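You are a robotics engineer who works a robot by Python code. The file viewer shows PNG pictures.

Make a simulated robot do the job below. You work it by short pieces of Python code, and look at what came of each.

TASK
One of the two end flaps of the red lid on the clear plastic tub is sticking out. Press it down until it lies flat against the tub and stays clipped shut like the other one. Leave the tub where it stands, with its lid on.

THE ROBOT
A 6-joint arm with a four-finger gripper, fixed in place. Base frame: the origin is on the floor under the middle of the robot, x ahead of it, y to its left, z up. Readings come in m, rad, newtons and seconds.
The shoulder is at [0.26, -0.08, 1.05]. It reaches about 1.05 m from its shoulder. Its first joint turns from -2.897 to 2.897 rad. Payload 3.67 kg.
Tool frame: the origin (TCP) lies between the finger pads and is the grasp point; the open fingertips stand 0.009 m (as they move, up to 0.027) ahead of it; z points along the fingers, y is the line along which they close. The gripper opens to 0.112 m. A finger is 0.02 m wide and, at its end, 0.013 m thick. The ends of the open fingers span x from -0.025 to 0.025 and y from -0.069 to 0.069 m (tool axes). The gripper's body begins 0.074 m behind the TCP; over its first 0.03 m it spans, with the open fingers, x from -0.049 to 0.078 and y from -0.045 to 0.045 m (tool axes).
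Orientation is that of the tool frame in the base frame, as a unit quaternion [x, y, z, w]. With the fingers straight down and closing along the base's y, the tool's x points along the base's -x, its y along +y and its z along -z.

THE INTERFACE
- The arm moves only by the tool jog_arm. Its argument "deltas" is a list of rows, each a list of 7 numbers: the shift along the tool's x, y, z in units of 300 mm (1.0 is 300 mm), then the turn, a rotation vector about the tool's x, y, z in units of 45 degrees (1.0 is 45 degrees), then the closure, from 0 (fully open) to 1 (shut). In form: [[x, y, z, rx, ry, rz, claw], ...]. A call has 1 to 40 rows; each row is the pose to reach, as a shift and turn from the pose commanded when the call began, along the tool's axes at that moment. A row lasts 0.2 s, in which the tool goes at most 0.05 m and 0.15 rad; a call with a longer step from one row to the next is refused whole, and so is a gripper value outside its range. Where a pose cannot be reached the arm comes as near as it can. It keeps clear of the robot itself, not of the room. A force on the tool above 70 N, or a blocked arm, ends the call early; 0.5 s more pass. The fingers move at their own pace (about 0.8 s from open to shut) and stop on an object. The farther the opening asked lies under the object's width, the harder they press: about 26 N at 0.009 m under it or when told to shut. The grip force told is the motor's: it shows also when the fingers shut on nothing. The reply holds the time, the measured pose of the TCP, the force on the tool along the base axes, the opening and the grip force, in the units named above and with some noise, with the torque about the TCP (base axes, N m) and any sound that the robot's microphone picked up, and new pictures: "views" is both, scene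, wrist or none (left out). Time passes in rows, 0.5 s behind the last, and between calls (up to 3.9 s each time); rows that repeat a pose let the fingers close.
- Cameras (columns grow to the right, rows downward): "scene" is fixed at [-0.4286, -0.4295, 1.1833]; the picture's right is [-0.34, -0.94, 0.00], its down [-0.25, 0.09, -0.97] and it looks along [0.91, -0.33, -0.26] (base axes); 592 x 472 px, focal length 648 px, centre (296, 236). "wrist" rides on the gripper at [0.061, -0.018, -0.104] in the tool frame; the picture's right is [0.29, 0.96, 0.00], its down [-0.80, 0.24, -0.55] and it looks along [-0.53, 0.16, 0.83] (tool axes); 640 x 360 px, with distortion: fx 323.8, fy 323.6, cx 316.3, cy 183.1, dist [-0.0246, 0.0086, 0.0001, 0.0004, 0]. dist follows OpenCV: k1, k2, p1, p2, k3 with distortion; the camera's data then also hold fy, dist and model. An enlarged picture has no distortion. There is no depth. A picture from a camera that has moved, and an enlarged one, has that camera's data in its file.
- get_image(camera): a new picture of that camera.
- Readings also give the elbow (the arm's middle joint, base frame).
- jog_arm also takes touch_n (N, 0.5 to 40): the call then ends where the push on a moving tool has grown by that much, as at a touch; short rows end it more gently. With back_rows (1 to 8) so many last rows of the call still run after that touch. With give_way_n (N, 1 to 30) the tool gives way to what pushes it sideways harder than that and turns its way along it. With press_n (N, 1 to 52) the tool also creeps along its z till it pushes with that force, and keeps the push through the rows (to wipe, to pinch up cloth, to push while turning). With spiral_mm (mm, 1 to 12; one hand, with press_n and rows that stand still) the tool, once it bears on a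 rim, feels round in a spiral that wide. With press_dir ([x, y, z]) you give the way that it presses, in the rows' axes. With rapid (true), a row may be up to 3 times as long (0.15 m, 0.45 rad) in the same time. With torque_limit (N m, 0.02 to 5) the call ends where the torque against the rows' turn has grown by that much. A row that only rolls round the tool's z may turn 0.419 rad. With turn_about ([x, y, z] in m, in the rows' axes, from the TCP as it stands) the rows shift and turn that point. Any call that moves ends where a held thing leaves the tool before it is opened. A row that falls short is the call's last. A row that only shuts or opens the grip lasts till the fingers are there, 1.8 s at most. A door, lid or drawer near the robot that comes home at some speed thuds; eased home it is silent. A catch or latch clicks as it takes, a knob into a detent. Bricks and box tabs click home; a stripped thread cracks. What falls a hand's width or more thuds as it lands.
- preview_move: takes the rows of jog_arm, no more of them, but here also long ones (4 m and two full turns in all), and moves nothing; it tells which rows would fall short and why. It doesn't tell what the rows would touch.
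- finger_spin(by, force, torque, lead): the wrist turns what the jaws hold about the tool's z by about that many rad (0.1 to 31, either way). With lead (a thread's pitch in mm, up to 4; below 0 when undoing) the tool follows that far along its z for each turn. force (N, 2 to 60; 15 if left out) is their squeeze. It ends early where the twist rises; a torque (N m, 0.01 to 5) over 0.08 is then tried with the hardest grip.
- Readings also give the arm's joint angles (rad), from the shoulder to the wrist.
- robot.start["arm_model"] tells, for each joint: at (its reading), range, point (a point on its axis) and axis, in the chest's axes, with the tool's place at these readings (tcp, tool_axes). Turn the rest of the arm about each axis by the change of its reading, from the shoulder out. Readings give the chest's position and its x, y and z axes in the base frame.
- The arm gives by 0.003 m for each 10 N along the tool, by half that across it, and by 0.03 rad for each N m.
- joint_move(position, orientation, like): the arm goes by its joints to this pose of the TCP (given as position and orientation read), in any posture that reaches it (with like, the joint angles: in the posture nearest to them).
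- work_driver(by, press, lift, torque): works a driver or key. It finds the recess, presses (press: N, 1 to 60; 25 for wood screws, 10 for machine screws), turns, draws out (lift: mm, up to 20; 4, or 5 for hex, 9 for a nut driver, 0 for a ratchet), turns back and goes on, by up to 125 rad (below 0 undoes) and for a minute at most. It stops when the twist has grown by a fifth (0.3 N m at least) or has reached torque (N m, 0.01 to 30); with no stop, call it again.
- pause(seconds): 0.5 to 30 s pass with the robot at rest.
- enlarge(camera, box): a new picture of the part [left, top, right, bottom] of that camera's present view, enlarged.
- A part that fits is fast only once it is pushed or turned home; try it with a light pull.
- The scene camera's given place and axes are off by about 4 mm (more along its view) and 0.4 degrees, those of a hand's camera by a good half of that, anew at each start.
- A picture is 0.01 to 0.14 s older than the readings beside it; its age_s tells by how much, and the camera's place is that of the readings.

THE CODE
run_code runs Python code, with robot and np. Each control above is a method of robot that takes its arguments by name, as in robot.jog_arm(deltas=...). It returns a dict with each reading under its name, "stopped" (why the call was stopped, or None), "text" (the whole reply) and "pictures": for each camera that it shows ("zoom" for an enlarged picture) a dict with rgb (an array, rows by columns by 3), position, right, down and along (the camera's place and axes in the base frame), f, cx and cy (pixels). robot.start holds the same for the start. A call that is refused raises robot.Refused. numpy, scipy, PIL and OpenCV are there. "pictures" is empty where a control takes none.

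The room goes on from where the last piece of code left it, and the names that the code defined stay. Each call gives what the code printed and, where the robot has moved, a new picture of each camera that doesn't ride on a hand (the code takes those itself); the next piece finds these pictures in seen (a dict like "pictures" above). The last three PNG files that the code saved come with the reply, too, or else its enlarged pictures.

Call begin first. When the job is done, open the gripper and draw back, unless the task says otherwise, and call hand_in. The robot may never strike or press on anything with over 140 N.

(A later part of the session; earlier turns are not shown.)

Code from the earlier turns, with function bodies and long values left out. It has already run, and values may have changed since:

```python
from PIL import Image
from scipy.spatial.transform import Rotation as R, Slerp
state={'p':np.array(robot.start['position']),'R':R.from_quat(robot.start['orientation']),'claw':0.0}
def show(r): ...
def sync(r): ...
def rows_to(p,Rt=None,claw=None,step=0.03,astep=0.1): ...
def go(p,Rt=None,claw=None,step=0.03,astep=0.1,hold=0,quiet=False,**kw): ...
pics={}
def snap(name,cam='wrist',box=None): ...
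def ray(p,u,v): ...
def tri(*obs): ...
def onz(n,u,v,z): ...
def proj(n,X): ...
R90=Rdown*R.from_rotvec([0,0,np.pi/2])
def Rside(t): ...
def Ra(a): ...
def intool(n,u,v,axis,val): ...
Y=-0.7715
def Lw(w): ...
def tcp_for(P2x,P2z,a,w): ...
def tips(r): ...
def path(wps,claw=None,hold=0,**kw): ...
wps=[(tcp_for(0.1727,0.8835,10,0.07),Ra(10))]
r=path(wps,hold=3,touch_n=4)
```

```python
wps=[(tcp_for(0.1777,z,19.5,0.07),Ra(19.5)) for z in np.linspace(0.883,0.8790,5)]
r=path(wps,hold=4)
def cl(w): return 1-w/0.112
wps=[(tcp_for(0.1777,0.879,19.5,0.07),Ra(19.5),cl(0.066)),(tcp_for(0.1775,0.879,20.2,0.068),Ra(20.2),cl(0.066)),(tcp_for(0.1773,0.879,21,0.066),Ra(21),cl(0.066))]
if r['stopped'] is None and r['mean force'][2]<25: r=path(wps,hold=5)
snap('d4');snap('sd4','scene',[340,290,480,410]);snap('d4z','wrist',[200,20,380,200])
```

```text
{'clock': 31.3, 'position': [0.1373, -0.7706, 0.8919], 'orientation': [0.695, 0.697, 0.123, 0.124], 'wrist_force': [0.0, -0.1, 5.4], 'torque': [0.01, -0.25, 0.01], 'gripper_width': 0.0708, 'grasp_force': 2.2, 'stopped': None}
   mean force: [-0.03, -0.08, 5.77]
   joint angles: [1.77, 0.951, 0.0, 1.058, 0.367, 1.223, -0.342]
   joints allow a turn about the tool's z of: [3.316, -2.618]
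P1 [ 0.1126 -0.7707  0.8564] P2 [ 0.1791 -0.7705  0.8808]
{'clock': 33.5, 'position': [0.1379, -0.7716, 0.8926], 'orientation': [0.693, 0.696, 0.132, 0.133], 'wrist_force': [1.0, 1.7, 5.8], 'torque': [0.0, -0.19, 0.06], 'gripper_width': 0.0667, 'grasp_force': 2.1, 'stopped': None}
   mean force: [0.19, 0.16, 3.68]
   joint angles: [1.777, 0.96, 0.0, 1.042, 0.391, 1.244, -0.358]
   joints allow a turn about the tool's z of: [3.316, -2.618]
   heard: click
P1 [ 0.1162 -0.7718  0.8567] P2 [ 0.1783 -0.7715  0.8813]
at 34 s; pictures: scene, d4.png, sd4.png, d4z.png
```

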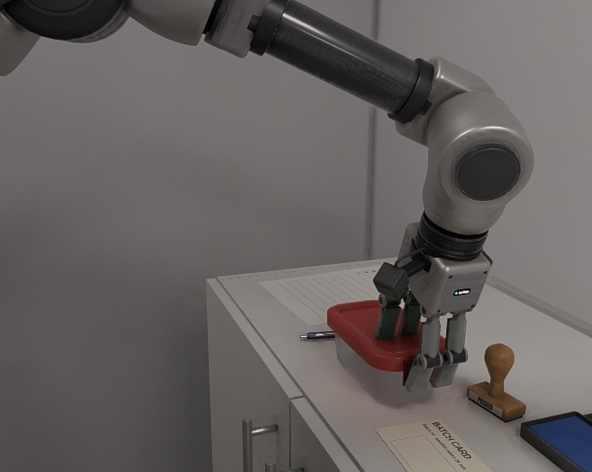

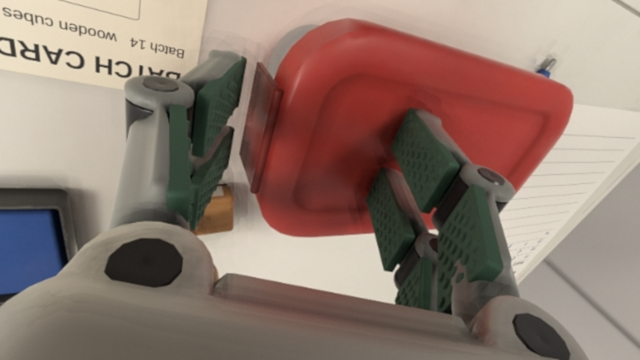

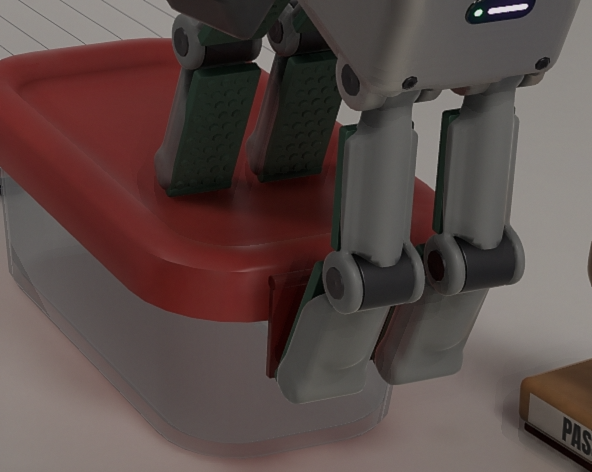

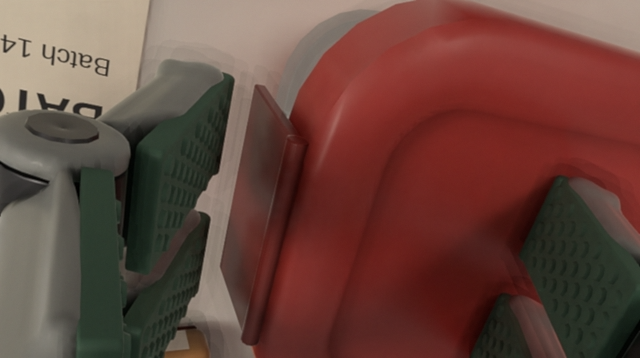

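```python
print('tip',tri(('d4z',258,86),('sd4',271,377)),'hinge',tri(('d4z',297,143),('sd4',272,280)))
wps=[(tcp_for(0.1773,0.886,21,0.066),Ra(21)),(tcp_for(0.175,0.895,21,0.066),Ra(21)),(tcp_for(0.172,0.915,21,0.066),Ra(21)),(tcp_for(0.172,0.94,21,0.066),Ra(21)),(tcp_for(0.172,0.96,21,0.066),Ra(21))]
r=path(wps,hold=1)
r=go([0.135,-0.69,0.98],Rside(10),claw=0.0,hold=3)
snap('se','scene',[300,270,480,420]); snap('sez','scene',[385,335,465,400])
r=go([0.135,-0.68,0.915],Rside(22),hold=2)
snap('w7')
u,v=proj('w7',[0.135,-0.77,0.865])
snap('w7z','wrist',[int(u-70),int(v-45),int(u+70),int(v+45)])
for n in ('se','sez','w7z'): Image.fromarray(pics[n]['rgb']).save('o_'+n+'.png')
```

```text
tip (array([ 0.1225, -0.7514,  0.8466]), [0.0024, 0.0024]) hinge (array([ 0.1239, -0.7518,  0.8747]), [0.0019, 0.0019])
{'clock': 35.1, 'position': [0.1342, -0.7713, 0.9711], 'orientation': [0.694, 0.696, 0.13, 0.129], 'wrist_force': [-0.2, -1.1, 0.0], 'torque': [0.0, 0.01, 0.02], 'gripper_width': 0.0659, 'grasp_force': 0.0, 'stopped': None}
   joint angles: [1.782, 0.883, 0.0, 0.979, 0.37, 1.374, -0.304]
   joints allow a turn about the tool's z of: [3.316, -2.618]
P1 [ 0.1126 -0.7713  0.9355] P2 [ 0.1741 -0.7712  0.9592]
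{'clock': 36.7, 'position': [0.1359, -0.6901, 0.9807], 'orientation': [0.703, 0.706, -0.062, 0.066], 'wrist_force': [-0.3, 0.4, 0.3], 'torque': [0.0, 0.02, 0.03], 'gripper_width': 0.1117, 'grasp_force': 0.1, 'stopped': None}
   mean force: [-0.43, 0.0, -0.2]
   joint angles: [1.672, 0.518, 0.0, 1.66, 0.035, 0.785, -0.127]
   joints allow a turn about the tool's z of: [3.142, -2.793]
{'clock': 37.8, 'position': [0.1347, -0.6797, 0.9148], 'orientation': [0.694, 0.695, -0.134, 0.135], 'wrist_force': [0.1, 0.0, 0.0], 'torque': [0.03, 0.0, -0.02], 'gripper_width': 0.1117, 'grasp_force': 0.2, 'stopped': None}
   mean force: [0.11, -0.53, -0.87]
   joint angles: [1.682, 0.525, 0.0, 1.89, 0.133, 0.347, -0.23]
   joints allow a turn about the tool's z of: [3.142, -2.793]
at 38 s; pictures: scene, o_se.png, o_sez.png, o_w7z.png
```

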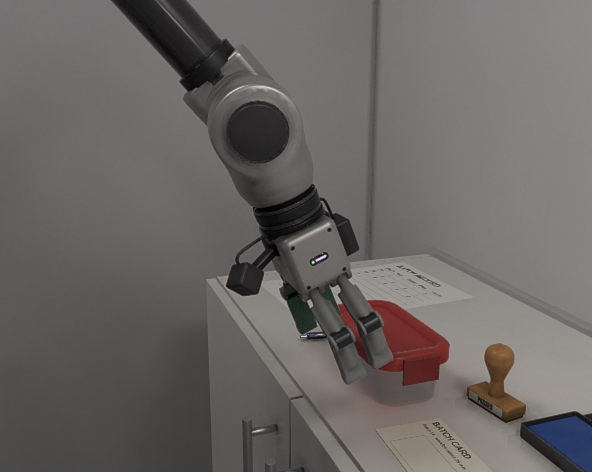

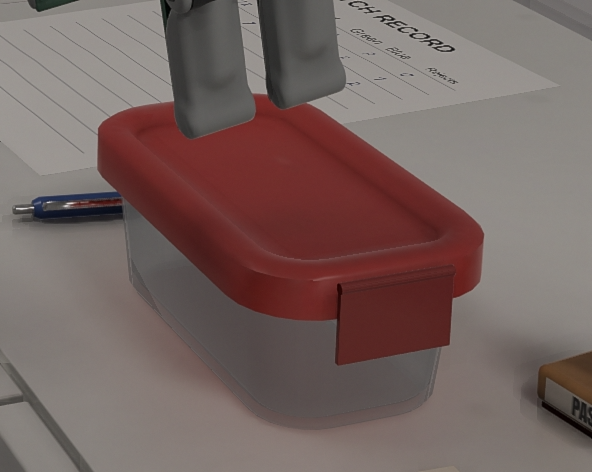

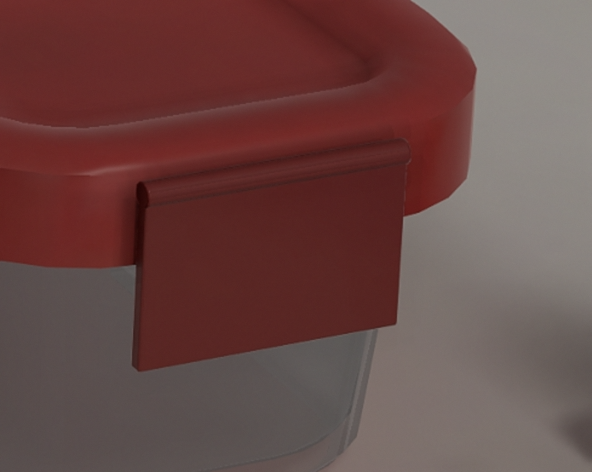

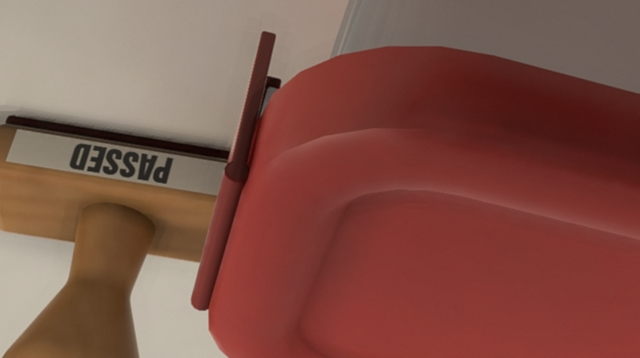

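```python
h=onz('w7z',236,172,0.879);o,d=ray(pics['w7z'],268,33);t=o+d*(h[1]-o[1])/d[1]
print('hinge',h,onz('w7z',200,305,0.879),'tip',t.round(4),'angle',np.degrees(np.arctan2(h[0]-t[0],h[2]-t[2])))
r=go([0.31,-0.68,0.915],Rside(22),hold=1,quiet=True)
snap('w8');u,v=proj('w8',[0.28,-0.77,0.865])
snap('w8z','wrist',[int(u-70),int(v-45),int(u+70),int(v+45)])
r=go([0.25,-0.64,1.0],Rside(10),quiet=True)
r=go([0.23,-0.53,1.04],R90,hold=1)
r=robot.pause(seconds=4);show(r)
snap('sf','scene',[280,250,592,472])
```

```text
hinge [ 0.12   -0.7516  0.879 ] [ 0.1201 -0.7975  0.879 ] tip [ 0.1198 -0.7516  0.8507] angle 0.3719714334260807
{'clock': 42.2, 'position': [0.2304, -0.5304, 1.0415], 'orientation': [0.706, 0.708, 0.002, -0.001], 'wrist_force': [-0.4, -0.6, 0.3], 'torque': [0.01, 0.0, 0.0], 'gripper_width': 0.1117, 'grasp_force': 0.1, 'stopped': None}
   joint angles: [1.487, 0.175, 0.0, 2.004, 0.005, 0.967, 0.079]
   joints allow a turn about the tool's z of: [2.793, -2.967]
{'clock': 46.2, 'position': [0.2303, -0.5304, 1.0415], 'orientation': [0.706, 0.708, 0.002, -0.001], 'wrist_force': [0.1, -0.4, -0.5], 'torque': [0.02, 0.03, 0.01], 'gripper_width': 0.1117, 'grasp_force': 0.0, 'stopped': None}
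   mean force: [-0.01, -0.1, -0.06]
   joint angles: [1.487, 0.175, 0.0, 2.004, 0.005, 0.967, 0.079]
at 46 s; pictures: scene, w8.png, w8z.png, sf.png
```

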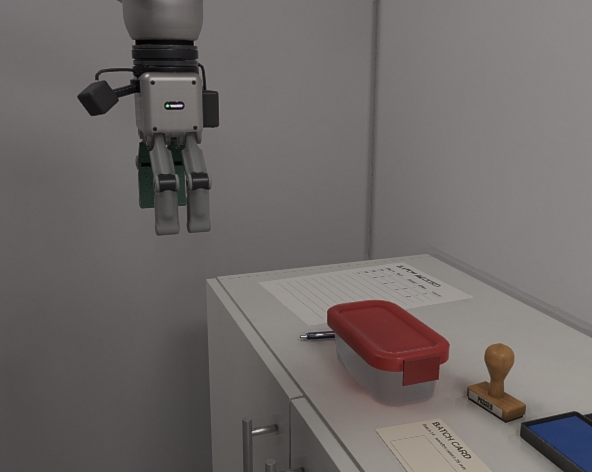

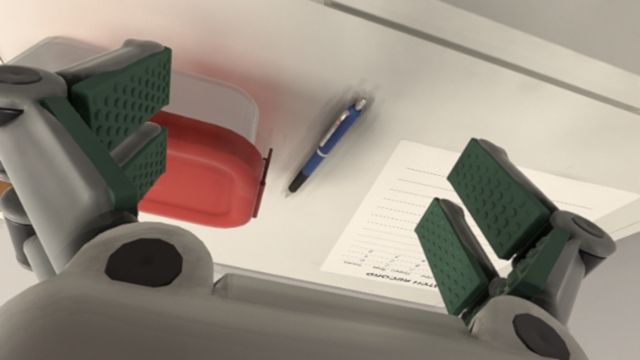

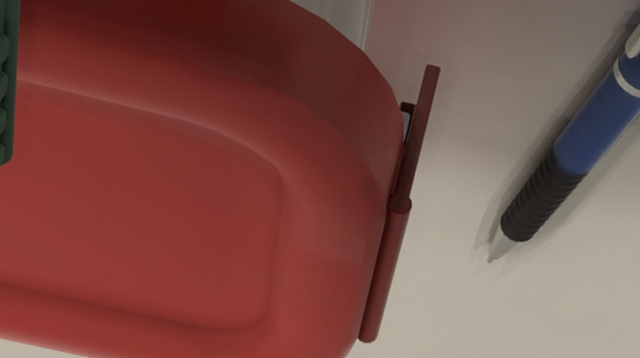

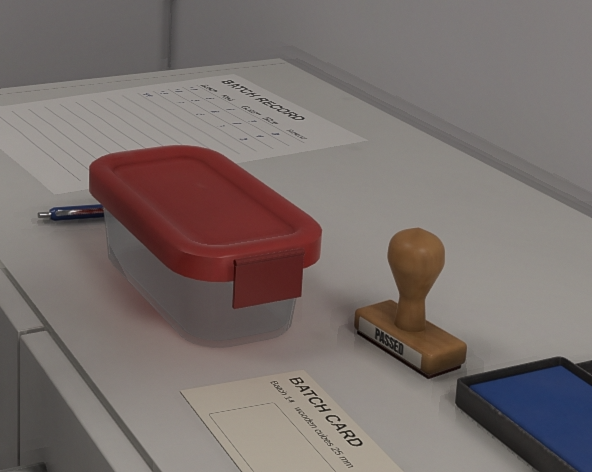

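Request:
hand_in()

```text
Handed in.
```

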